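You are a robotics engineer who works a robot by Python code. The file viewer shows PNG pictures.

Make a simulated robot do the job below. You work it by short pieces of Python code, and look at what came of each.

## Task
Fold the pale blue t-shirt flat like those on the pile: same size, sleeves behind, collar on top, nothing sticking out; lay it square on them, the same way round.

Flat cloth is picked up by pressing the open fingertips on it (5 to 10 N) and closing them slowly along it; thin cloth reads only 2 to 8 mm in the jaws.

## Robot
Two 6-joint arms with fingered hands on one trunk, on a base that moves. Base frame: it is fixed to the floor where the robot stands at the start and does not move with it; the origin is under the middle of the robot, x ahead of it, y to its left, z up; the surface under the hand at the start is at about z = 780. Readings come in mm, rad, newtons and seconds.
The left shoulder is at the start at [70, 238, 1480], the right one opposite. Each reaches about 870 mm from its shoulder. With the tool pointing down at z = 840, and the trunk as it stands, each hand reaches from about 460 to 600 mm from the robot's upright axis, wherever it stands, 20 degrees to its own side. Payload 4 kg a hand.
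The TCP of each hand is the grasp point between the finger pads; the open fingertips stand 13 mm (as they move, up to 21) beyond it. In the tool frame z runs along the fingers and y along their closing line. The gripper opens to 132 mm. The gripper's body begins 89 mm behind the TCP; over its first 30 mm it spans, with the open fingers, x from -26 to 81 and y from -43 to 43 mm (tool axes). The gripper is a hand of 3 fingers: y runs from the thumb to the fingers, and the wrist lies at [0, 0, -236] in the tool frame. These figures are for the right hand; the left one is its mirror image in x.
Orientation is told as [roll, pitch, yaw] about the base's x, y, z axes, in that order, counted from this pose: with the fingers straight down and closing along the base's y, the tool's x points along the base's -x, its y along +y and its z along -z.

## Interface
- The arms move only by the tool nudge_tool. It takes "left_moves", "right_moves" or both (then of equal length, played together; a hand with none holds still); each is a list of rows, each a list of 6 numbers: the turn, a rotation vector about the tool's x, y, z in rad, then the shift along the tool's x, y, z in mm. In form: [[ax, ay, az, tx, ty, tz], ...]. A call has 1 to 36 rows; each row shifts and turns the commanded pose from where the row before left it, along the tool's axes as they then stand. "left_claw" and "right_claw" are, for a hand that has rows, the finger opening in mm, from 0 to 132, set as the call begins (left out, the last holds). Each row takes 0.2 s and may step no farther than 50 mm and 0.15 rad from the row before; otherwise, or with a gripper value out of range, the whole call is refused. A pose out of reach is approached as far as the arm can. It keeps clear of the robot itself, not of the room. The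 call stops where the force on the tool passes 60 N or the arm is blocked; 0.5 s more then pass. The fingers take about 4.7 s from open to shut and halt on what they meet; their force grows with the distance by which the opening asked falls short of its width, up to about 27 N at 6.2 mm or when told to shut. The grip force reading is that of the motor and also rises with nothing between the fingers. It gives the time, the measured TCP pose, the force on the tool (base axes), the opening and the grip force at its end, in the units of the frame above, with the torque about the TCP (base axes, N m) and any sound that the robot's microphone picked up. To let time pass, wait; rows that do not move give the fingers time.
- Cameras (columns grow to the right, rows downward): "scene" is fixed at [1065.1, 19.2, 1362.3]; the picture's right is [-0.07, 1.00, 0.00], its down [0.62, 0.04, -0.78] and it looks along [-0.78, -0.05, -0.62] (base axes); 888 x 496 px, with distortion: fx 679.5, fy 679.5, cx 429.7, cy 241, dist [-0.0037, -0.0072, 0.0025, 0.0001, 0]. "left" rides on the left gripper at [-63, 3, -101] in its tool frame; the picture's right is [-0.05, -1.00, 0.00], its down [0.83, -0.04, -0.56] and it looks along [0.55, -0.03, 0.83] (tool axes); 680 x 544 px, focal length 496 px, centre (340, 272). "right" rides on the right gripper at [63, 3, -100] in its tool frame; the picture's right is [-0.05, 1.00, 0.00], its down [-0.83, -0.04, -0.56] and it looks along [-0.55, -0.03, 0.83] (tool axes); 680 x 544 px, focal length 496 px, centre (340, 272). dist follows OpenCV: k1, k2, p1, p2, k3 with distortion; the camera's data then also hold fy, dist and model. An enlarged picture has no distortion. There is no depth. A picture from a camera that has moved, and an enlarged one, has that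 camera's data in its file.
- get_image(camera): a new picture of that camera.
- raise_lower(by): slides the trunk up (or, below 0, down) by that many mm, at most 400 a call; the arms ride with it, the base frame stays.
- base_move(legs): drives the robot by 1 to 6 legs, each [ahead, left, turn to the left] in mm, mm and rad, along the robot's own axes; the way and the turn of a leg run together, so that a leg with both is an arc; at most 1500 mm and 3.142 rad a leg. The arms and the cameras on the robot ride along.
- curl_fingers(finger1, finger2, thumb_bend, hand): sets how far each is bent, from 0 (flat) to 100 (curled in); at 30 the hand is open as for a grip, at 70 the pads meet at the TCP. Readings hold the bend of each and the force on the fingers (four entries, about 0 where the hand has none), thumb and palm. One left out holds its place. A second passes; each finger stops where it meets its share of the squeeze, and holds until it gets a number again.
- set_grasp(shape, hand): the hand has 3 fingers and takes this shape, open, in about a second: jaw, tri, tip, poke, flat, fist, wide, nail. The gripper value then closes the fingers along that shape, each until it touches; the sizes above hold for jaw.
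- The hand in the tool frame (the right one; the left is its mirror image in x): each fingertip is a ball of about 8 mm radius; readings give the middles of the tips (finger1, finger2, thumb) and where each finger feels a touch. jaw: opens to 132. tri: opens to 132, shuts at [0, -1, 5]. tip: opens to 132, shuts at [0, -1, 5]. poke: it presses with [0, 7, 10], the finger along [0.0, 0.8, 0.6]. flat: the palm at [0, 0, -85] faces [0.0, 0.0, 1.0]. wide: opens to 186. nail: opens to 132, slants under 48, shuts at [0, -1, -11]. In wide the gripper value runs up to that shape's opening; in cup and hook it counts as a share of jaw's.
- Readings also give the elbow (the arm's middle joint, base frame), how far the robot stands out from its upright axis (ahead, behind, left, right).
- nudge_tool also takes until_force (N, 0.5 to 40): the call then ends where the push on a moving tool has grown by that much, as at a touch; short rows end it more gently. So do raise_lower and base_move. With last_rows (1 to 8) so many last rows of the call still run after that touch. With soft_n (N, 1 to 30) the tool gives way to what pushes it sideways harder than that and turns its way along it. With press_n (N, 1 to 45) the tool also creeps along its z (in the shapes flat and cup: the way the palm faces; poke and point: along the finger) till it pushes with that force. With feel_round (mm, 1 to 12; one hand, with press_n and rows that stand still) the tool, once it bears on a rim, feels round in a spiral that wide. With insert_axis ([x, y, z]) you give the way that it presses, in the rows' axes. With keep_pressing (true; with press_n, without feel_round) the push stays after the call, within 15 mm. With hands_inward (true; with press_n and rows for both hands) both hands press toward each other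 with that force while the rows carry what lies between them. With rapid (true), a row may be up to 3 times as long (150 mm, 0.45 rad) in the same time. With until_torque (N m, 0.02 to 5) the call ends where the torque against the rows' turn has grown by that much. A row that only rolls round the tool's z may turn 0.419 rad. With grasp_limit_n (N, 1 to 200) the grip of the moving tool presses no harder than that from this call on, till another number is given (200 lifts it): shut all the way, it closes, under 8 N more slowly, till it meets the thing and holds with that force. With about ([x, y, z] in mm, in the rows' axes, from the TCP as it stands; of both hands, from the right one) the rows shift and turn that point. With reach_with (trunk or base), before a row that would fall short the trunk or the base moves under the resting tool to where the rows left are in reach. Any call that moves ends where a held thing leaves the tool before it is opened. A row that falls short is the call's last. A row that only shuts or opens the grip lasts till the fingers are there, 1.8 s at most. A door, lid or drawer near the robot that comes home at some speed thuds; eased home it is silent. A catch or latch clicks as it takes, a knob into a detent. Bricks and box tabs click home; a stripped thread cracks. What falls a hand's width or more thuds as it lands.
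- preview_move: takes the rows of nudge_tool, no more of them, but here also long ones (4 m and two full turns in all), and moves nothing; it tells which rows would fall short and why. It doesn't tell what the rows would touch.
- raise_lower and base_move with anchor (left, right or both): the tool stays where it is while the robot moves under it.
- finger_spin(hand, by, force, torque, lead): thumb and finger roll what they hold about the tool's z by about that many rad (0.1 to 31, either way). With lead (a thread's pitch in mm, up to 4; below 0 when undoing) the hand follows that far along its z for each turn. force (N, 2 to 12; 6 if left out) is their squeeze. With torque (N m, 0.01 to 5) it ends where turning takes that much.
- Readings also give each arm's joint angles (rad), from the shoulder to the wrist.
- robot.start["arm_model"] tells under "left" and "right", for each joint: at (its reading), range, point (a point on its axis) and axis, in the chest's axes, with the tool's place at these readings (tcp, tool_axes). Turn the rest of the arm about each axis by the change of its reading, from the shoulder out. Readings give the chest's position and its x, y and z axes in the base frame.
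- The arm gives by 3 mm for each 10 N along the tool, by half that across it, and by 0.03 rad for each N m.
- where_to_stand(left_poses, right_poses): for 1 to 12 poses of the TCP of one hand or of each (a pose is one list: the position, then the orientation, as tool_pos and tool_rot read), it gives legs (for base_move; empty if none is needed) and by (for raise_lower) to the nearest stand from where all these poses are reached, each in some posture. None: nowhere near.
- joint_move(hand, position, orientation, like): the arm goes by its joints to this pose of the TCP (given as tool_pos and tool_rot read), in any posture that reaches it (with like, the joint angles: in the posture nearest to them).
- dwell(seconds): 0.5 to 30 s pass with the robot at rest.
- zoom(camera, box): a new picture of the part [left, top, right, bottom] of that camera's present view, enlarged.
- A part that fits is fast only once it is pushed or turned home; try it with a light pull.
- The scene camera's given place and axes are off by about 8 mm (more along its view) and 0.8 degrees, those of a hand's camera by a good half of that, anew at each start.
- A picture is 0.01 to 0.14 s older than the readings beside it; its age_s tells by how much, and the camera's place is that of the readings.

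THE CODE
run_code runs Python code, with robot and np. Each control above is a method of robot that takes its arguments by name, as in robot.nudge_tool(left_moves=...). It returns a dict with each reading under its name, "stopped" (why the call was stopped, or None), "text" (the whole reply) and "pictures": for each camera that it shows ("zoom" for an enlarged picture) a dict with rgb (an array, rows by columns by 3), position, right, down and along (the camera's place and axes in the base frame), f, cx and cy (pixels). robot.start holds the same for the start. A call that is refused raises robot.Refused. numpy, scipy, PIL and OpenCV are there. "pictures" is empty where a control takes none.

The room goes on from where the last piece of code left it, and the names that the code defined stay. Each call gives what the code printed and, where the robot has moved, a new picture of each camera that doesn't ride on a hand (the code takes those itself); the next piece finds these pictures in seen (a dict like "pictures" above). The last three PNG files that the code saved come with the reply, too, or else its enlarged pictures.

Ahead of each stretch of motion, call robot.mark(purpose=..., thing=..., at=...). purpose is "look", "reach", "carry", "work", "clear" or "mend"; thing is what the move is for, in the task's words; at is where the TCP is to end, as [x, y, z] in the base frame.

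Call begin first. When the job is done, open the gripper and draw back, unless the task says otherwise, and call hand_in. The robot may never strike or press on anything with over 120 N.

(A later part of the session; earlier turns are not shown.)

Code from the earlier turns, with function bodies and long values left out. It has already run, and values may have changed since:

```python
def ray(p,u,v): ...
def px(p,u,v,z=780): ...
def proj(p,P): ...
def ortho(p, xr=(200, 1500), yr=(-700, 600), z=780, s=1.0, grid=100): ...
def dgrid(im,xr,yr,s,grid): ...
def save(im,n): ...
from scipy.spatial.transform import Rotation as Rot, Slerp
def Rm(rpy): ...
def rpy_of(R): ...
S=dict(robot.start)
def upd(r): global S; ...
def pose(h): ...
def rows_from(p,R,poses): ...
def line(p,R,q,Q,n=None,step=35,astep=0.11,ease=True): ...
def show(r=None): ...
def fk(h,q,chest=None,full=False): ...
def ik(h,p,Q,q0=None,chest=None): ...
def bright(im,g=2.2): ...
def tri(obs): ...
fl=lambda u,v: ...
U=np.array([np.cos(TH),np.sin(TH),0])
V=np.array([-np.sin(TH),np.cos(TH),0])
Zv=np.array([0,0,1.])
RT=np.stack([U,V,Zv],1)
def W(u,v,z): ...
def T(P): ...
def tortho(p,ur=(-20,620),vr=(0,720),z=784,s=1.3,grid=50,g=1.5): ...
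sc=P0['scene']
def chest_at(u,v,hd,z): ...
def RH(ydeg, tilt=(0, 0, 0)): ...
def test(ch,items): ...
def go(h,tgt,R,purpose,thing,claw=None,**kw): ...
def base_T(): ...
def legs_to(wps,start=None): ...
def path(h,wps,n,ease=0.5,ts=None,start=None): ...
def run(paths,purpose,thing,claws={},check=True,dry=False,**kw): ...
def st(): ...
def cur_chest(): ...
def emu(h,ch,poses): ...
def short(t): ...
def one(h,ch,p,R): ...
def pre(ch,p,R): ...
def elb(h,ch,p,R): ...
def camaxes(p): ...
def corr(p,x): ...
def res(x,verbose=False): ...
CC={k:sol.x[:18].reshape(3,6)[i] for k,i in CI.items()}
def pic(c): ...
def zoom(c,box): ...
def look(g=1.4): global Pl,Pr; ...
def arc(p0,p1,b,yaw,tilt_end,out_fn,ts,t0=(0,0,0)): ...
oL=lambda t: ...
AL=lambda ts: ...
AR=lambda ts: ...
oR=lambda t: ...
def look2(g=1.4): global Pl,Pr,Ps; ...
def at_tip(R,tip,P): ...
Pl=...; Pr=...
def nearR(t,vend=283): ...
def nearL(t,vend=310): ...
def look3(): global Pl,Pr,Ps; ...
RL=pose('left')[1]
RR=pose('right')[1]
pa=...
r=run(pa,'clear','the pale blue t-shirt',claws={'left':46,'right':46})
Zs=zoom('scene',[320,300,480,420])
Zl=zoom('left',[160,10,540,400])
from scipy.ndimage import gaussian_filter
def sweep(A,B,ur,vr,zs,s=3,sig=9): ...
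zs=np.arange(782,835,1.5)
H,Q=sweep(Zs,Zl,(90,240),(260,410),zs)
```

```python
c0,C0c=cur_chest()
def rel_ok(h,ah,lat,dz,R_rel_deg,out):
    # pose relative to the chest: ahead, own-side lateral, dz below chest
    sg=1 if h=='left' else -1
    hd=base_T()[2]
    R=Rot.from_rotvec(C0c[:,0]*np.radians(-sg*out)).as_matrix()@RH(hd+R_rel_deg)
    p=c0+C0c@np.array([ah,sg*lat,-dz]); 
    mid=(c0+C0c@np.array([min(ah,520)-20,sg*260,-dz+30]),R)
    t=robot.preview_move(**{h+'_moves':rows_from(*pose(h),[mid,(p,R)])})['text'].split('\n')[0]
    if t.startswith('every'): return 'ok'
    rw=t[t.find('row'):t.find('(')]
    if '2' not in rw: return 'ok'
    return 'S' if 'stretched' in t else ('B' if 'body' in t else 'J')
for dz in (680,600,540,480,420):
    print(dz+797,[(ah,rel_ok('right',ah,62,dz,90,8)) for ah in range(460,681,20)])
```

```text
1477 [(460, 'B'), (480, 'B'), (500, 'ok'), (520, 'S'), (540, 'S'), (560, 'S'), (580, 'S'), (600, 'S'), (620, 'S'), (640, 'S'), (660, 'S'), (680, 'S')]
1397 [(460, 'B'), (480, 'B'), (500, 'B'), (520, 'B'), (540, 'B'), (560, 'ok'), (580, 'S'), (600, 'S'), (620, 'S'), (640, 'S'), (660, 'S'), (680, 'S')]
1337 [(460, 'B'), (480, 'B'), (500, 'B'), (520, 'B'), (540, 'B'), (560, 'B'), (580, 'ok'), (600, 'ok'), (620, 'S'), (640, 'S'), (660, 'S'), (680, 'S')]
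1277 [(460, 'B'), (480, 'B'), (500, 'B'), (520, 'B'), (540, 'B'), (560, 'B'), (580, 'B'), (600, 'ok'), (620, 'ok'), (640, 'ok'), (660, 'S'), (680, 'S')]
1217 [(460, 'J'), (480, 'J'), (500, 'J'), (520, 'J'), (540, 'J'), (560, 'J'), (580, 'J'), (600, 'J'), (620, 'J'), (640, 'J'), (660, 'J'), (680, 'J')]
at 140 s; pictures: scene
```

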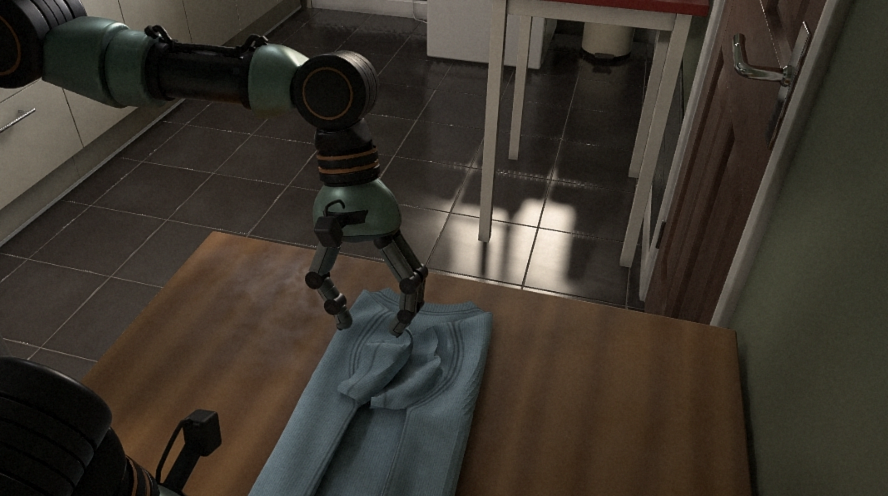

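```python
def RHo(yaw,pitch,out,h):
    # yaw in place, pitched (wrist toward -u for pitch>0), then rolled outward about u
    sg=1 if h=='left' else -1
    return Rot.from_rotvec(U*np.radians(-sg*out)).as_matrix()@Rot.from_rotvec(V*np.radians(-pitch)).as_matrix()@RH(yaw)
print(RT.T@RHo(160,40,30,'right')[:,2],RT.T@RHo(200,40,30,'left')[:,2])
def half(h,t,p0,p1,b=135,yaw=None,pend=38,oend=47):
    th=np.pi*t; s=.5-.5*np.cos(th)
    q=np.array(p0,float)+(np.array(p1,float)-np.array(p0,float))*s; q[2]+=b*np.sin(th)
    return W(*q),RHo(yaw,np.interp(t,[0,.15,.5,1],[0,10,24,pend]),np.interp(t,[0,.1,.3,.5,1],[8,17,34,42,oend]),h)
for ua,z in((-165,1280),(-165,1320)):
  ch=chest_at(ua,330,1.3,z)
  for h,p0,p1,yaw,q7 in(('right',(442,284,797),(70,274,815),160,-2.6),('left',(438,406,797),(68,396,815),200,-2.6)):
    q=[1,-.2,0,.6,0,-1.5,q7]; o=[]
    for t in [-1]+list(np.linspace(0,1,9)):
        p,R=half(h,max(t,0),p0,p1,yaw=yaw)
        if t<0: p=p+U*15+Zv*25
        q,e,mg=ik(h,p,R,q,ch); el=ch[1].T@(fk(h,q,ch,True)[2][3]-ch[0]); o.append(f'e{e:.0f} m{mg:.2f} x{el[0]:.0f} y{abs(el[1]):.0f} q7 {q[6]:.2f}')
    print(ua,z,h,o)
print('door handle',[T(px(corr(sc,CC['scene']),740,55,z)).round() for z in (950,1000,1050)],'red top',T(px(corr(sc,CC['scene']),505,5,750)).round())
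```

```text
[ 0.64278761  0.38302222 -0.66341395] [ 0.64278761 -0.38302222 -0.66341395]
-165 1280 right ['e0 m0.15 x305 y157 q7 -2.59', 'e0 m0.14 x291 y156 q7 -2.60', 'e0 m0.17 x239 y163 q7 -2.64', 'e0 m0.20 x188 y173 q7 -2.59', 'e0 m0.20 x121 y173 q7 -2.54', 'e0 m0.15 x31 y158 q7 -2.57', 'e0 m0.01 x-63 y115 q7 -2.78', 'e4 m0.00 x-143 y113 q7 -3.00', 'e17 m0.00 x-182 y174 q7 -3.00', 'e35 m0.00 x-181 y193 q7 -3.00']
-165 1280 left ['e0 m0.14 x306 y155 q7 -2.63', 'e0 m0.14 x292 y154 q7 -2.64', 'e0 m0.16 x241 y162 q7 -2.68', 'e0 m0.20 x191 y173 q7 -2.62', 'e0 m0.20 x126 y173 q7 -2.57', 'e0 m0.15 x37 y158 q7 -2.60', 'e0 m0.01 x-56 y116 q7 -2.80', 'e3 m0.00 x-136 y114 q7 -3.00', 'e18 m0.00 x-176 y176 q7 -3.00', 'e36 m0.00 x-176 y194 q7 -3.00']
-165 1320 right ['e0 m0.16 x314 y162 q7 -2.59', 'e0 m0.16 x301 y161 q7 -2.60', 'e0 m0.18 x235 y168 q7 -2.66', 'e0 m0.21 x177 y178 q7 -2.63', 'e0 m0.22 x106 y179 q7 -2.59', 'e0 m0.19 x14 y170 q7 -2.62', 'e0 m0.10 x-77 y142 q7 -2.79', 'e1 m0.00 x-147 y138 q7 -3.00', 'e22 m0.00 x-173 y186 q7 -3.00', 'e41 m0.00 x-169 y192 q7 -3.00']
-165 1320 left ['e0 m0.16 x315 y160 q7 -2.63', 'e0 m0.15 x303 y160 q7 -2.64', 'e0 m0.18 x238 y167 q7 -2.70', 'e0 m0.21 x181 y178 q7 -2.66', 'e0 m0.22 x111 y179 q7 -2.62', 'e0 m0.19 x21 y170 q7 -2.65', 'e0 m0.10 x-70 y142 q7 -2.81', 'e2 m0.00 x-141 y143 q7 -3.00', 'e24 m0.00 x-167 y187 q7 -3.00', 'e43 m0.00 x-163 y193 q7 -3.00']
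door handle [array([-438.,  689.,  950.]), array([-308.,  666., 1000.]), array([-179.,  644., 1050.])] red top [-1128.   208.   750.]
at 140 s; pictures: none, as the robot has not moved
```

```python
chA=chest_at(-172,330,1.3,1280)
RRp=RHo(168,-2.5,9,'right'); RLp=RHo(192,-2.5,9,'left')
for h,R in(('right',RRp),('left',RLp)): print([round(float((R@np.array(x))[2]),1) for x in ([-12,22,5.2],[12,22,5.2],[0,-23,4.2])])
rp=pre(chA,W(450,280,830),RHo(168,0,12,'right')); lp=pre(chA,W(445,407,830),RHo(192,0,12,'left'))
print(T(rp[0]),T(lp[0]))
hd=base_T()[2]
pa={'left':path('left',[(W(170,400,930),RHo(hd-50,0,0,'left')@np.eye(3)),(W(185,500,970),RH(hd-110,(12,-14,0))),lp],26,ease=.4),
    'right':path('right',[(W(430,400,930),RH(hd+55,(14,14,0))),(W(375,510,970),RH(hd+112,(10,16,0))),rp],26,ease=.4)}
pa['left']=path('left',[(W(170,400,930),RH(hd-55,(14,-18,0))),(W(190,500,970),RH(hd-112,(12,-16,0))),lp],26,ease=.4)
run(pa,'reach','x',dry=True)
```

```text
[-1.8, -5.2, -5.9]
[-5.2, -1.8, -5.9]
[340.4148653  577.29705412 982.7       ] [214.13760072 562.87303082 982.7       ]
left max step 16.0 0.135
right max step 20.3 0.142
left hand would fall short: row 14, 15, 16 (row 14: the arm would meet the robot's body; short by 6.0 mm and 0.052 rad; another posture of the arm reaches the last pose; with reach_with the robot looks for a place from which the rows are in reach)
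right hand would fall short: row 5, 6 (row 5: the arm would meet the robot's body; short by 13.0 mm and 0.105 rad; another posture of the arm reaches the last pose; with reach_with the robot looks for a place from which the rows are in reach)
left fingertips at the last pose, as now bent (base frame): [[646.0, 138.0, 977.0], [669.0, 139.0, 982.0], [653.0, 201.0, 978.0]]
right fingertips at the last pose, as now bent (base frame): [[781.0, 124.0, 977.0], [759.0, 132.0, 982.0], [792.0, 187.0, 978.0]]
at 140 s; pictures: scene
```

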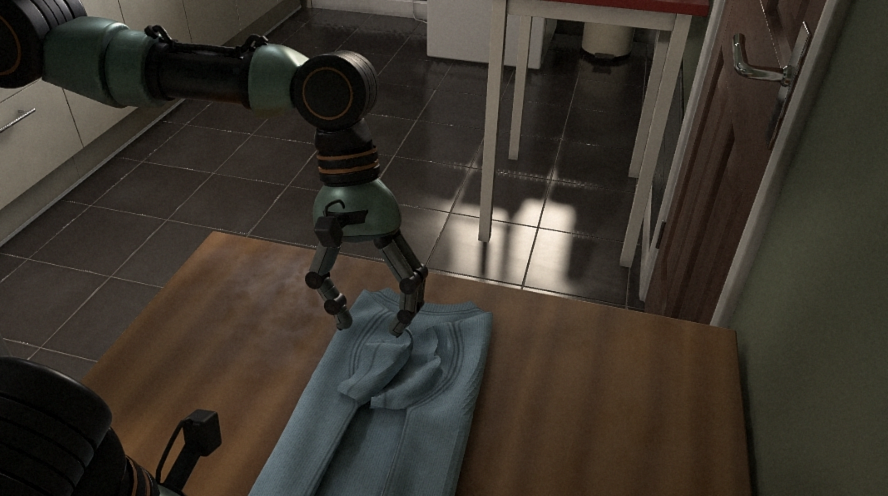

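```python
pa={'left':path('left',[(W(150,400,930),RH(hd-55,(12,-18,0))),(W(165,505,970),RH(hd-112,(8,-18,0))),lp],27,ease=.4),
    'right':path('right',[(W(462,400,930),RH(hd+55,(12,16,0))),(W(400,520,970),RH(hd+112,(7,17,0))),rp],27,ease=.4)}
r=run(pa,'reach','the pale blue t-shirt',claws={'left':33,'right':33})
if r:
    st()
    L=legs_to([(334,-440,95.6),(-480,330,1.3),(-260,330,1.3)]); print(L)
    robot.mark(purpose='reach',thing='the pale blue t-shirt',at=[float(x) for x in W(450,280,830)])
    upd(robot.base_move(legs=L)); st(); print(base_T()); look()
```

```text
left [214.3 562.5 982.8] F [-0.4 -0.6  0.2] w 32.4 g 0.0 tips [[210.0, 536.0, 977.0], [233.0, 543.0, 980.0], [207.0, 587.0, 978.0]] tz [4.4, 5.8, 3.9] ff [0.0, 0.0, 0.0, 0.0, 0.1, 0.1]
right [340.8 578.  983.6] F [ 0.3  0.6 -0.2] w 32.8 g 0.0 tips [[348.0, 551.0, 978.0], [325.0, 555.0, 982.0], [343.0, 604.0, 979.0]] tz [3.9, 4.9, 3.8] ff [0.1, 0.0, 0.0, 0.0, 0.0, 0.0]
t 146.9 stopped None chest z 1432.7
[[-393.95245948591906, 38.87488080925005, 0.0006668174176413323], [40.79712798122375, 1257.0518543760768, -1.6458454846306527], [219.94337405099364, -4.991213386011899, 0.0]]
left [345.9 413.3 982.9] F [-0.1  0.6  0. ] w 32.4 g 0.0 tips [[320.0, 420.0, 977.0], [325.0, 396.0, 981.0], [370.0, 419.0, 978.0]] tz [4.4, 5.8, 3.9] ff [0.0, 0.0, 0.0, 0.0, 0.0, 0.0]
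right [351.9 285.7 983.5] F [0.4 0.2 0.1] w 32.8 g 0.1 tips [[325.0, 280.0, 978.0], [330.0, 303.0, 982.0], [378.0, 281.0, 979.0]] tz [3.9, 4.9, 3.8] ff [0.0, 0.0, 0.0, 0.0, 0.1, 0.0]
t 157.5 stopped None chest z 1432.7
(np.float64(-266.664857552578), np.float64(340.4355353755881), np.float64(1.317069823093513))
at 158 s; pictures: scene, l1.png, r1.png
```

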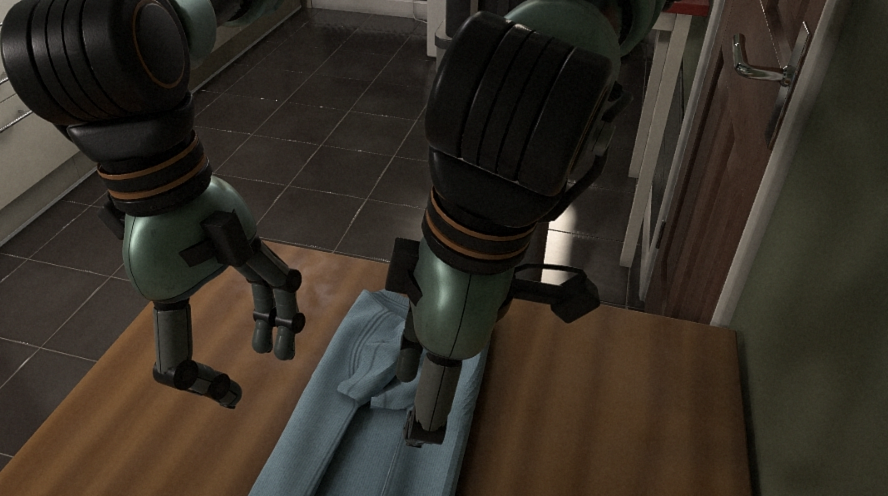

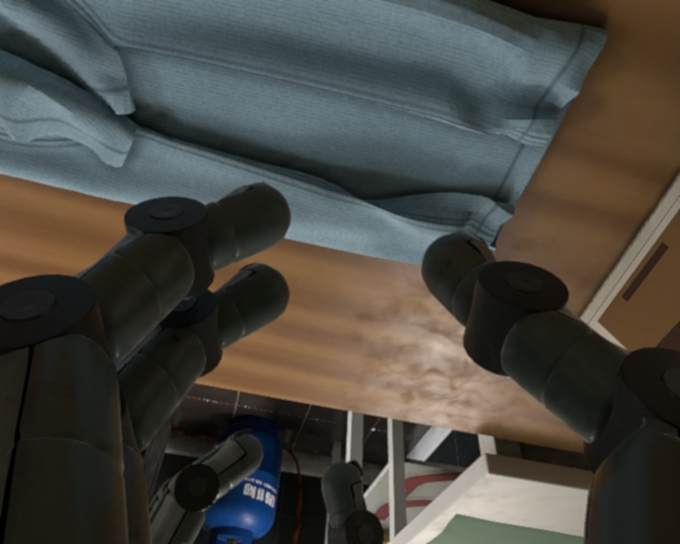

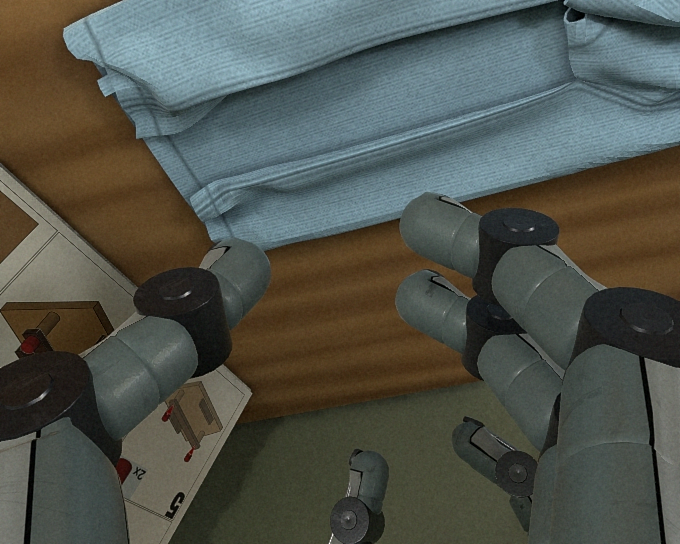

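```python
save(tortho(Pl,ur=(200,520),vr=(220,460),z=790,s=2.8,grid=20,g=1.5),'o1'); save(tortho(Pr,ur=(200,520),vr=(220,460),z=790,s=2.8,grid=20,g=1.3),'o2')
```

```text
at 158 s; pictures: o1.png, o2.png
```

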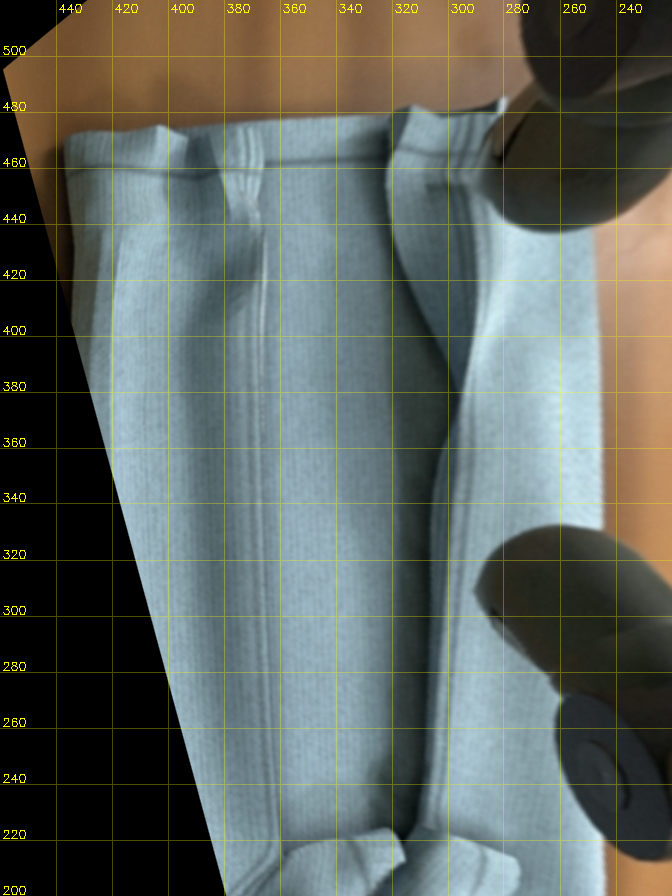

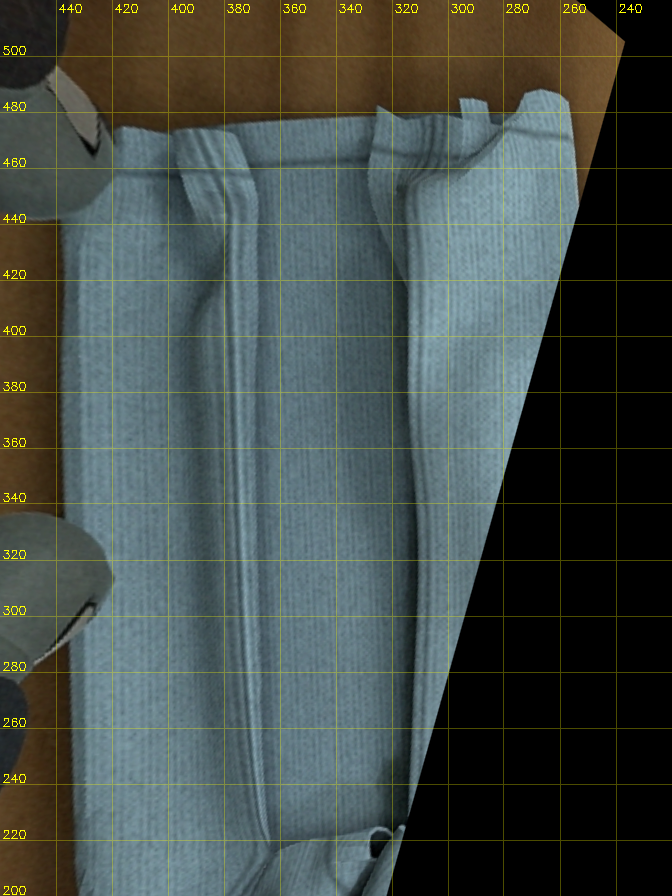

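```python
robot.mark(purpose='reach',thing='the pale blue t-shirt',at=[float(x) for x in W(451,283,830)])
upd(robot.base_move(legs=legs_to([(-170,334,1.3)])))
upd(robot.raise_lower(by=1280-S['chest position'][2])); st(); print(base_T()); look()
RRp=RHo(168,-1.5,9,'right'); RLp=RHo(192,-1.5,9,'left')
pa={'left':path('left',[(W(442.5,407,803),RLp),(W(442.5,407,798),RLp),(W(427,404,798),RLp)],6),'right':path('right',[(W(451.5,282,803),RRp),(W(451.5,282,798),RRp),(W(436,285,798),RRp)],6)}
run(pa,'reach','x',dry=True)
```

```text
left [442.7 406.6 831.1] F [-0.3  0.6 -0.3] w 32.4 g 0.0 tips [[417.0, 413.0, 825.0], [422.0, 390.0, 829.0], [467.0, 412.0, 826.0]] tz [4.4, 5.8, 3.9] ff [0.0, 0.0, 0.0, 0.1, 0.0, 0.1]
right [448.4 278.9 831.5] F [0.5 0.  0. ] w 32.8 g 0.1 tips [[421.0, 273.0, 826.0], [427.0, 296.0, 830.0], [474.0, 274.0, 827.0]] tz [3.9, 4.9, 3.8] ff [0.1, 0.0, 0.0, 0.1, 0.0, 0.0]
t 161.8 stopped None chest z 1279.6
(np.float64(-170.64585941624728), np.float64(333.5717174223414), np.float64(1.2642653275063322))
left max step 10.2 0.021
right max step 10.3 0.021
every row is in reach
left fingertips at the last pose, as now bent (base frame): [[805.0, -18.0, 792.0], [805.0, -42.0, 796.0], [855.0, -30.0, 792.0]]
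right fingertips at the last pose, as now bent (base frame): [[786.0, -148.0, 792.0], [797.0, -127.0, 796.0], [838.0, -158.0, 792.0]]
at 162 s; pictures: scene, l1.png, r1.png
```

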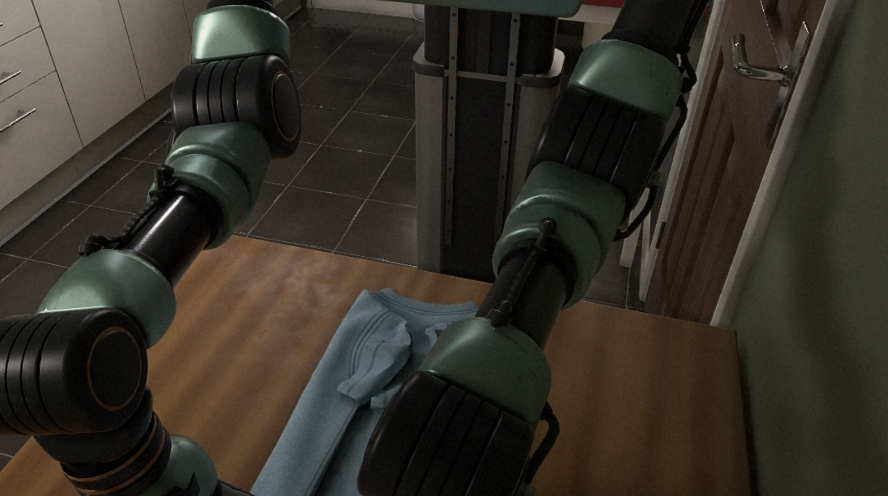

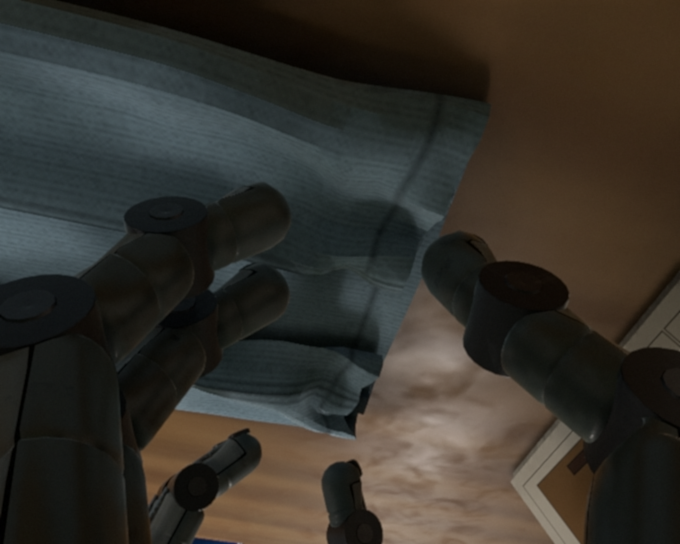

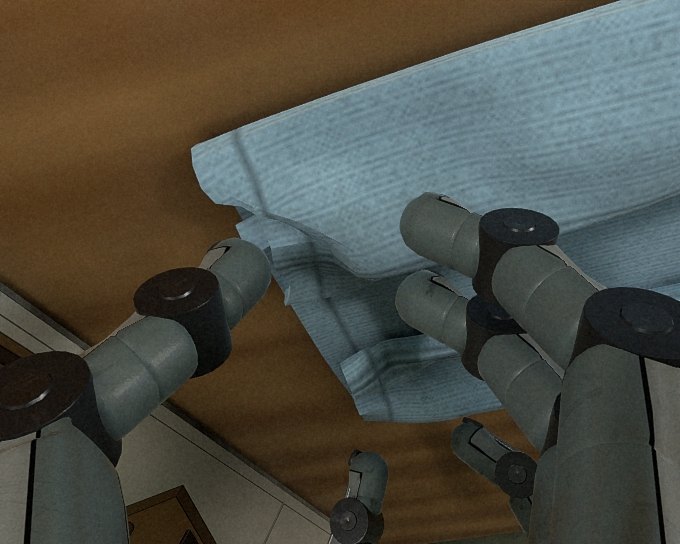

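```python
pa={'left':path('left',[(W(441.5,407,804),RLp)],5),'right':path('right',[(W(450,281,804),RRp)],5)}
r=run(pa,'reach','the pale blue t-shirt')
if r:
    robot.mark(purpose='work',thing='the pale blue t-shirt',at=[float(x) for x in W(433,285,798)])
    upd(robot.nudge_tool(left_moves=[[0]*6]*5,right_moves=[[0]*6]*5,press_n=8)); st()
    upd(robot.nudge_tool(left_moves=[[0,0,0,0,2.7,0]]*6+[[0]*6]*3,right_moves=[[0,0,0,0,2.7,0]]*6+[[0]*6]*3,left_claw=0,right_claw=0,press_n=8)); st(); look()
```

```text
left [442.2 406.2 799. ] F [-0.5  2.   6.8] w 32.4 g 0.0 tips [[415.0, 412.0, 793.0], [422.0, 389.0, 796.0], [467.0, 410.0, 794.0]] tz [5.9, 5.8, 4.2] ff [0.1, 0.1, 0.0, 0.0, 0.0, 0.0]
right [450.1 282.8 796.3] F [-0.3 -1.9  8.4] w 33.8 g 0.0 tips [[423.0, 277.0, 792.0], [428.0, 300.0, 795.0], [474.0, 279.0, 791.0]] tz [3.9, 4.9, 4.4] ff [0.0, 0.0, 0.0, 0.0, 0.3, 0.1]
t 164.6 stopped None chest z 1279.7
left [426.1 401.7 799.1] F [0.6 0.1 6.3] w 1.4 g 26.8 tips [[419.0, 412.0, 793.0], [426.0, 389.0, 797.0], [440.0, 404.0, 794.0]] tz [4.4, 4.0, 4.1] ff [0.1, 0.1, 0.0, 0.1, 0.2, 0.0]
right [433.8 286.3 796.7] F [0.1 0.1 7.9] w 0.0 g 27.4 tips [[423.0, 277.0, 791.0], [430.0, 301.0, 793.0], [442.0, 285.0, 792.0]] tz [4.2, 6.5, 3.8] ff [0.0, 0.0, 0.0, 0.1, 0.1, 0.0]
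t 167.1 stopped None chest z 1279.6
at 167 s; pictures: scene, l1.png, r1.png
```

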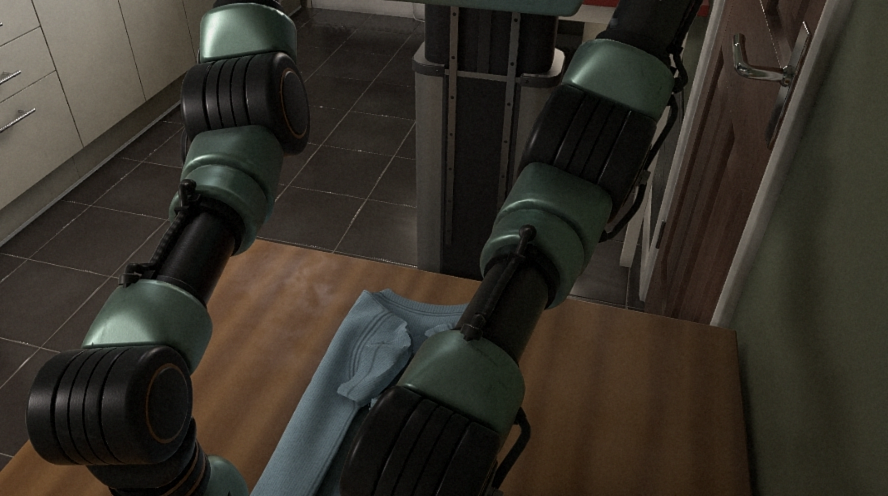

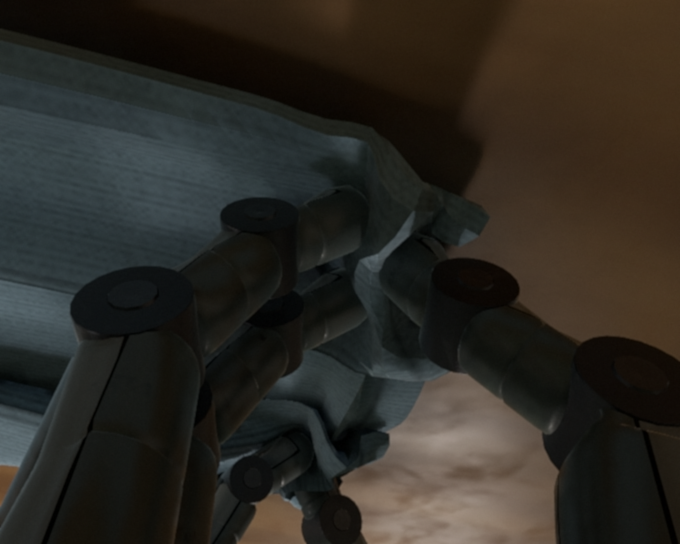

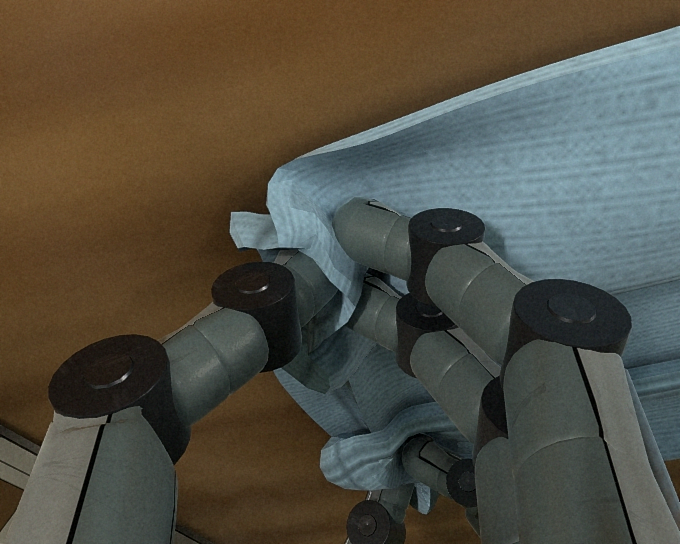

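```python
b=base_T(); chN=chest_at(*b,1280); chM=chest_at(b[0]-240,b[1]-5,b[2],1280)
def rep(h,ch,p,R,q0=None):
    q,e,mg=ik(h,p,R,q0 or S[h+'_joint angles'],ch); el=ch[1].T@(fk(h,q,ch,True)[2][3]-ch[0]); return f'e{e:.0f} m{mg:.2f} x{el[0]:.0f} y{abs(el[1]):.0f} q6 {q[5]:.2f} q7 {q[6]:.2f}'
for pit,out in((15,24),(20,28),(25,32),(30,34)):
    print('top',pit,out,rep('right',chN,W(381,284,890),RHo(168,pit,out,'right')),'|',rep('left',chN,W(375,401,890),RHo(192,pit,out,'left')))
for pit,out,yw in((30,36,168),(40,42,168),(50,50,168),(40,42,158),(30,32,168),(35,36,168)):
    print('end',pit,out,yw,rep('right',chM,W(103,277,818),RHo(yw,pit,out,'right')),'|',rep('left',chM,W(103,394,818),RHo(360-yw,pit,out,'left')))
```

```text
top 15 24 e0 m0.13 x183 y152 q6 -1.71 q7 -2.78 | e0 m0.10 x183 y143 q6 -1.72 q7 -2.82
top 20 28 e0 m0.15 x163 y158 q6 -1.61 q7 -2.77 | e0 m0.12 x163 y149 q6 -1.62 q7 -2.81
top 25 32 e0 m0.17 x141 y164 q6 -1.50 q7 -2.76 | e0 m0.14 x142 y156 q6 -1.51 q7 -2.80
top 30 34 e0 m0.16 x121 y161 q6 -1.39 q7 -2.77 | e0 m0.13 x121 y153 q6 -1.41 q7 -2.81
end 30 36 168 e0 m0.14 x70 y175 q6 -1.19 q7 -2.86 | e0 m0.10 x78 y166 q6 -1.20 q7 -2.90
end 40 42 168 e0 m0.09 x36 y174 q6 -0.93 q7 -2.91 | e0 m0.04 x44 y167 q6 -0.95 q7 -2.96
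end 50 50 168 e4 m0.00 x13 y170 q6 -0.68 q7 -3.00 | e8 m0.00 x22 y163 q6 -0.73 q7 -3.00
end 40 42 158 e0 m0.20 x36 y174 q6 -0.93 q7 -2.74 | e0 m0.18 x44 y167 q6 -0.95 q7 -2.78
end 30 32 168 e0 m0.13 x71 y160 q6 -1.21 q7 -2.87 | e0 m0.08 x78 y151 q6 -1.22 q7 -2.92
end 35 36 168 e0 m0.11 x53 y165 q6 -1.08 q7 -2.89 | e0 m0.07 x60 y157 q6 -1.10 q7 -2.93
at 167 s; pictures: none, as the robot has not moved
```

```python
def minout(h,ch,p,yaw,pit,lo=8):
    for out in range(lo,60,2):
        R=RHo(yaw,pit,out,h); q,e,mg=ik(h,p,R,S[h+'_joint angles'],ch); el=ch[1].T@(fk(h,q,ch,True)[2][3]-ch[0])
        need=np.interp(el[0],[-20,20,200,250,290],[197,181,180,168,152])
        if abs(el[1])>=need: return out,round(e),round(mg,2),round(el[0]),round(q[6],2)
chM=chest_at(b[0]-290,b[1]-6.5,b[2],1280)
for (u,z,pit) in((424,815,2),(418,835,4),(408,855,6),(402,865,8)):
    print('up',u,z,minout('right',chN,W(u+6,284,z),168,pit),minout('left',chN,W(u,402,z),192,pit))
for (u,z,pit) in((108,845,20),(103,820,30),(103,820,40),(103,820,50)):
    print('down',u,z,pit,minout('right',chM,W(u+3,277,z),166,pit),minout('left',chM,W(u,395,z),194,pit))
```

```text
up 424 815 (12, 0, np.float64(0.16), 271, np.float64(-2.77)) (16, 0, np.float64(0.16), 270, np.float64(-2.81))
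up 418 835 (18, 0, np.float64(0.19), 256, np.float64(-2.78)) (20, 0, np.float64(0.18), 256, np.float64(-2.81))
up 408 855 (22, 0, np.float64(0.2), 240, np.float64(-2.77)) (24, 0, np.float64(0.19), 241, np.float64(-2.8))
up 402 865 (24, 0, np.float64(0.2), 228, np.float64(-2.76)) (28, 0, np.float64(0.21), 228, np.float64(-2.79))
down 108 845 20 (32, 0, np.float64(0.24), 170, np.float64(-2.74)) (34, 0, np.float64(0.22), 174, np.float64(-2.78))
down 103 820 30 (36, 0, np.float64(0.21), 123, np.float64(-2.79)) (38, 0, np.float64(0.17), 128, np.float64(-2.83))
down 103 820 40 (42, 0, np.float64(0.17), 89, np.float64(-2.84)) (44, 0, np.float64(0.12), 94, np.float64(-2.88))
down 103 820 50 (52, 0, np.float64(0.04), 64, np.float64(-2.96)) (54, 1, np.float64(0.0), 70, np.float64(-3.0))
at 167 s; pictures: none, as the robot has not moved
```

```python
pa={'left':path('left',[(W(424,402,815),RHo(192,1,16,'left')),(W(418,402,835),RHo(192,4,21,'left')),(W(401,401,866),RHo(192,8,29,'left'))],10),
    'right':path('right',[(W(431,285,815),RHo(168,1,15,'right')),(W(424,284,835),RHo(168,4,20,'right')),(W(406,283,866),RHo(168,8,27,'right'))],10)}
r=run(pa,'work','the pale blue t-shirt')
if r: st(); look()
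```

```text
left [400.1 401.6 862. ] F [-0.1  0.6 -0.1] w 1.4 g 26.9 tips [[394.0, 409.0, 852.0], [401.0, 389.0, 864.0], [415.0, 403.0, 858.0]] tz [4.4, 4.0, 4.1] ff [0.0, 0.0, 0.0, 0.0, 0.1, 0.1]
right [407.3 283.2 862.1] F [ 0.3  0.4 -0.6] w 0.0 g 27.0 tips [[399.0, 276.0, 853.0], [405.0, 298.0, 863.0], [414.0, 283.0, 859.0]] tz [3.7, 5.2, 4.2] ff [0.1, 0.1, 0.0, 0.0, 0.0, 0.0]
t 170.4 stopped None chest z 1279.6
at 171 s; pictures: scene, l1.png, r1.png
```

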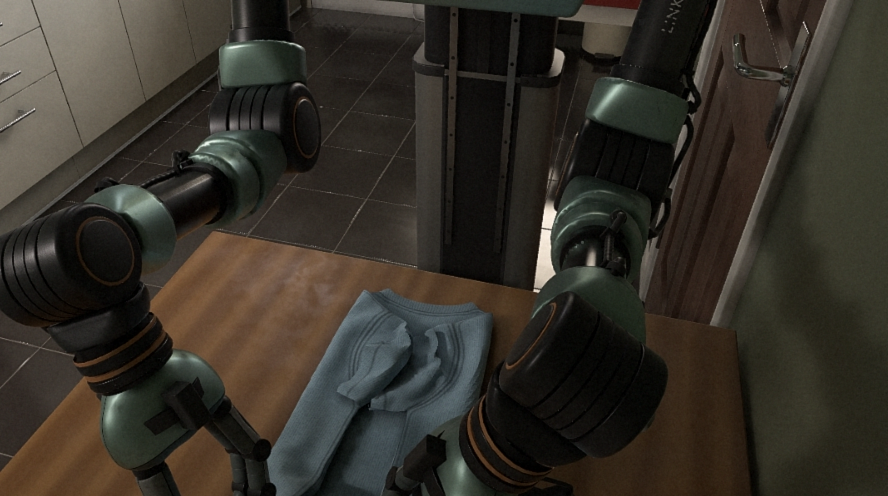

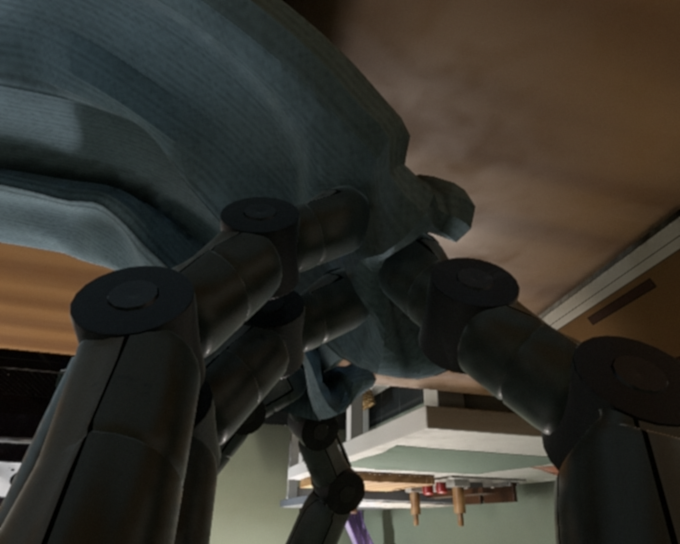

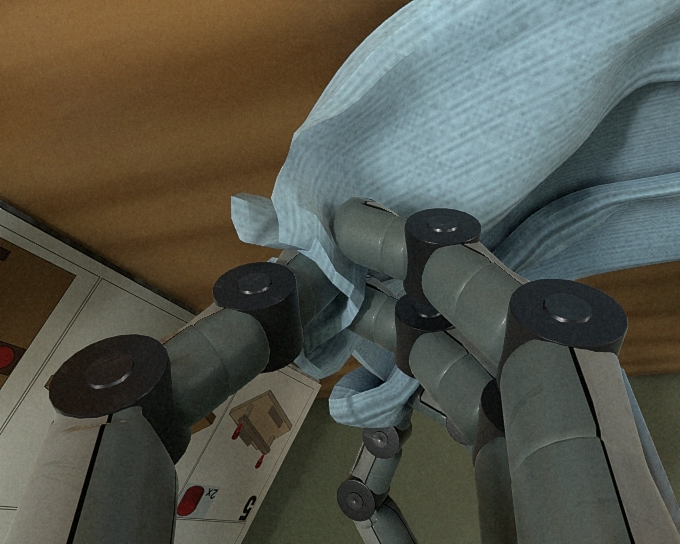

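```python
robot.mark(purpose='work',thing='the pale blue t-shirt',at=[float(x) for x in W(140,277,862)])
upd(robot.base_move(legs=[[-262,0,0]])); st(); print(base_T())
Ps=pic('scene'); Pl=pic('left'); Pr=pic('right'); save(tortho(Ps,ur=(-30,360),vr=(180,500),z=795,s=2.2,grid=20),'o1'); save(bright(zoom('scene',[230,230,560,496])['rgb'],1.5),'z1'); save(Pr['rgb'],'r1')
```

```text
left [139.2 395.  861.7] F [-0.1  0.3 -0.2] w 1.4 g 27.3 tips [[133.0, 402.0, 852.0], [140.0, 382.0, 864.0], [154.0, 397.0, 858.0]] tz [4.4, 4.0, 4.1] ff [0.0, 0.0, 0.0, 0.0, 0.0, 0.1]
right [145.8 277.2 861. ] F [ 0.3 -0.  -0.5] w 0.0 g 26.7 tips [[137.0, 270.0, 852.0], [143.0, 292.0, 862.0], [153.0, 277.0, 857.0]] tz [3.7, 5.2, 4.2] ff [0.0, 0.1, 0.1, 0.0, 0.0, 0.0]
t 173.0 stopped None chest z 1279.6
(np.float64(-429.19309334349396), np.float64(326.98553274761696), np.float64(1.1889602323770463))
at 173 s; pictures: scene, o1.png, z1.png, r1.png
```

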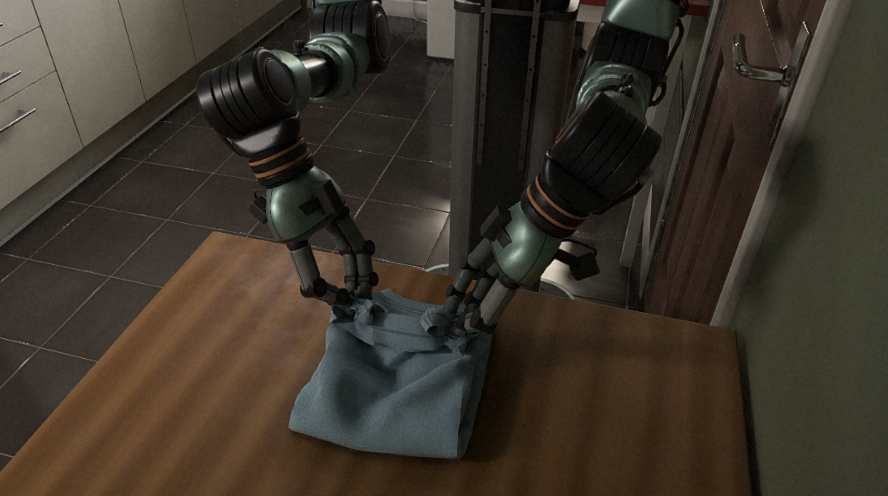

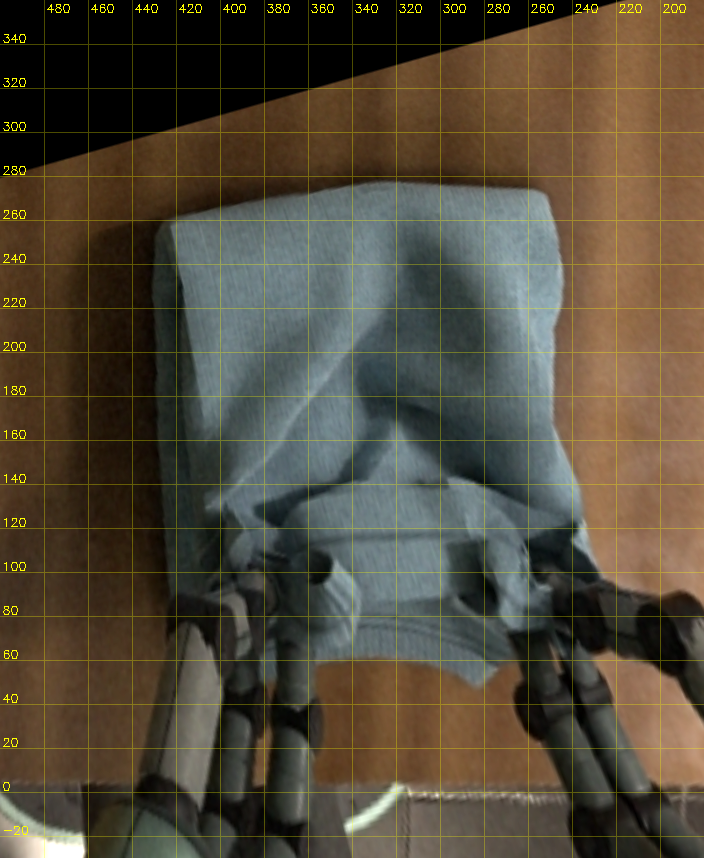

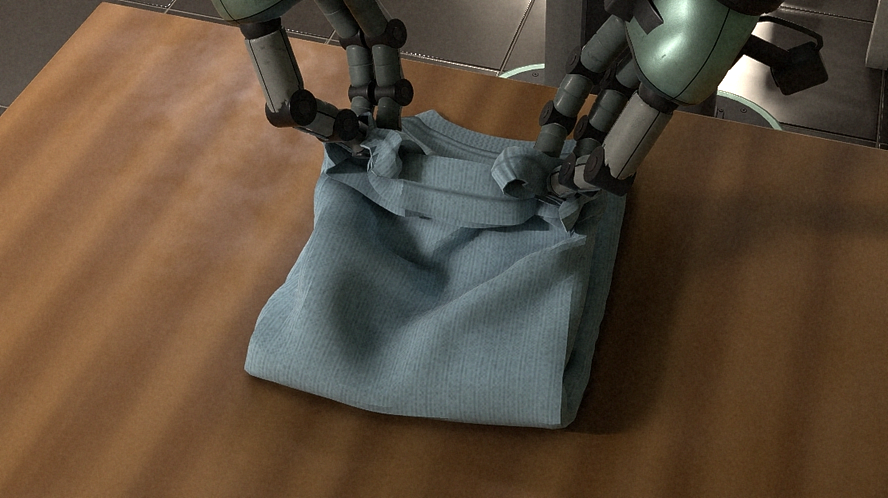

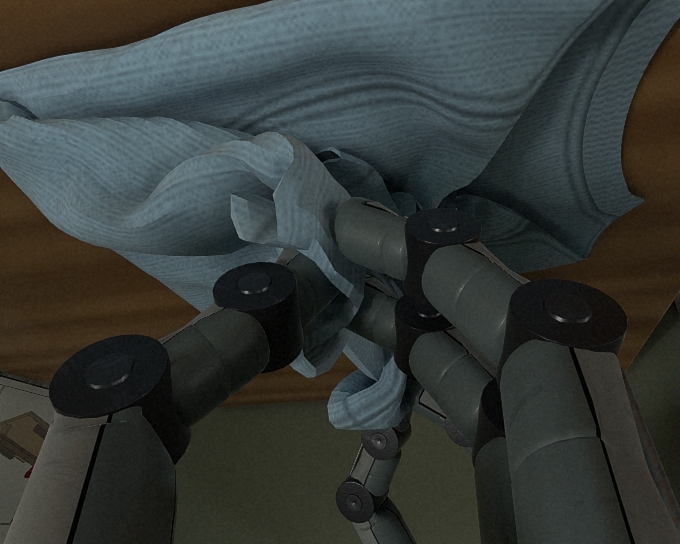

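```python
b=base_T(); chM=cur_chest()
print(minout('right',chM,W(108,273,822),166,30),minout('left',chM,W(120,397,822),194,30))
pa={'left':path('left',[(W(128,396,843),RHo(193,20,35,'left')),(W(120,397,823),RHo(194,30,39,'left'))],10),
    'right':path('right',[(W(123,275,843),RHo(167,20,35,'right')),(W(108,273,823),RHo(166,30,39,'right'))],10)}
r=run(pa,'work','the pale blue t-shirt')
def look4():
    global Pl,Pr,Ps
    st(); Ps=pic('scene'); Pl=pic('left'); Pr=pic('right'); save(tortho(Ps,ur=(-80,310),vr=(180,500),z=795,s=2.2,grid=20),'o1'); save(bright(zoom('scene',[230,230,560,496])['rgb'],1.5),'z1'); save(bright(Pr['rgb'],1.3),'r1')
if r: look4()
```

```text
(38, 0, np.float64(0.2), 98, np.float64(-2.8)) (36, 0, np.float64(0.17), 118, np.float64(-2.83))
left [119.  397.3 823. ] F [-0.3 -0.5  0. ] w 1.4 g 26.9 tips [[115.0, 401.0, 810.0], [122.0, 386.0, 829.0], [132.0, 401.0, 824.0]] tz [4.4, 3.7, 3.6] ff [0.1, 0.0, 0.0, 0.0, 0.0, 0.1]
right [107.2 273.1 823.4] F [ 1.   0.7 -0.6] w 0.0 g 27.0 tips [[101.0, 270.0, 811.0], [108.0, 287.0, 828.0], [115.0, 272.0, 822.0]] tz [3.7, 5.2, 4.2] ff [0.1, 0.0, 0.0, 0.0, 0.0, 0.0]
t 175.4 stopped None chest z 1279.6
at 176 s; pictures: scene, o1.png, z1.png, r1.png
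```

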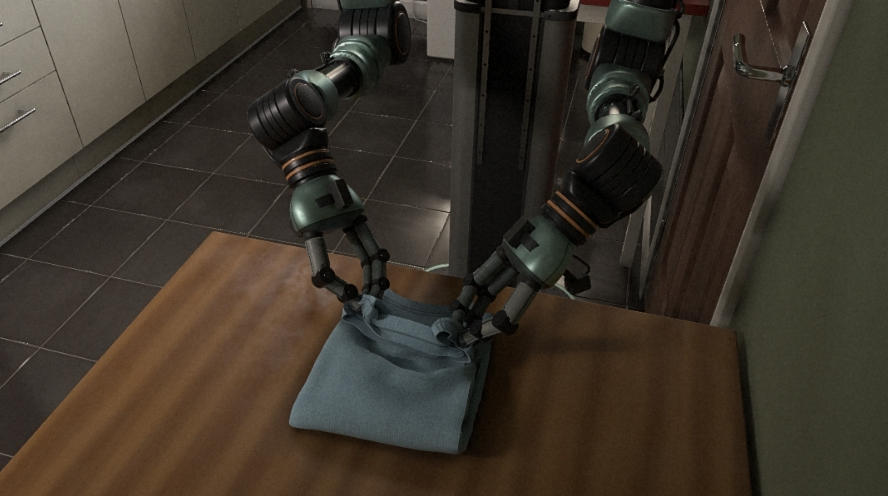

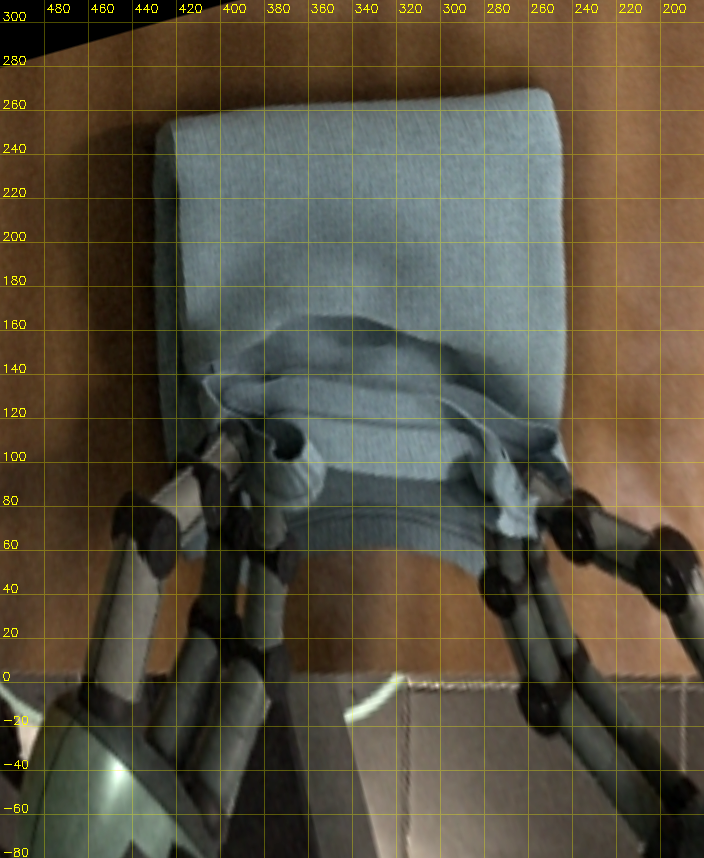

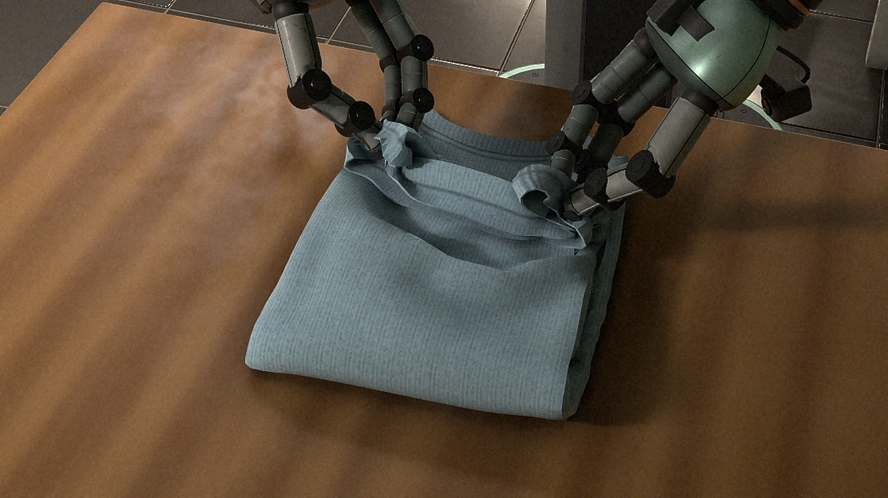

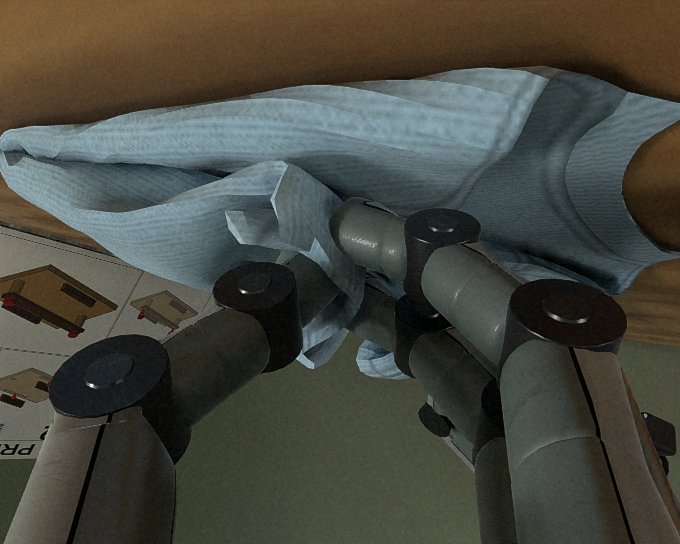

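```python
RL=pose('left')[1];RR=pose('right')[1]
r=run({'left':path('left',[(W(119,398,820),RL)],4),'right':path('right',[(W(92,272,819),RHo(166,29,41,'right'))],4)},'work','the pale blue t-shirt')
if r:
    Ps=pic('scene'); save(tortho(Ps,ur=(-80,310),vr=(180,500),z=795,s=2.2,grid=20),'o2')
    RR=pose('right')[1]
    pa={'left':path('left',[(W(117,399,826),RL),(W(114,402,836),RL),(W(112,415,862),RHo(194,20,33,'left')),(W(135,410,878),RHo(194,4,24,'left'))],17,ease=.2,ts=[0,.2,.38,.68,1]),
        'right':path('right',[(W(90,271,825),RR),(W(88,268,835),RR),(W(90,256,862),RHo(166,20,35,'right')),(W(128,262,878),RHo(166,4,25,'right'))],17,ease=.2,ts=[0,.2,.38,.68,1])}
    r=run(pa,'clear','the pale blue t-shirt',claws={'left':40,'right':40})
    look4()
```

```text
left [133.9 410.2 878.5] F [-0.3  0.3  0.1] w 40.7 g 0.0 tips [[104.0, 412.0, 870.0], [110.0, 390.0, 879.0], [163.0, 416.0, 874.0]] tz [4.7, 5.7, 3.9] ff [0.0, 0.0, 0.0, 0.1, 0.1, 0.1]
right [128.1 261.8 877.9] F [ 0.4 -0.  -0.5] w 40.7 g 0.1 tips [[99.0, 260.0, 869.0], [104.0, 281.0, 879.0], [158.0, 257.0, 873.0]] tz [5.2, 5.4, 3.8] ff [0.0, 0.1, 0.1, 0.0, 0.0, 0.1]
t 182.0 stopped None chest z 1279.6
at 182 s; pictures: scene, o1.png, z1.png, r1.png
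```

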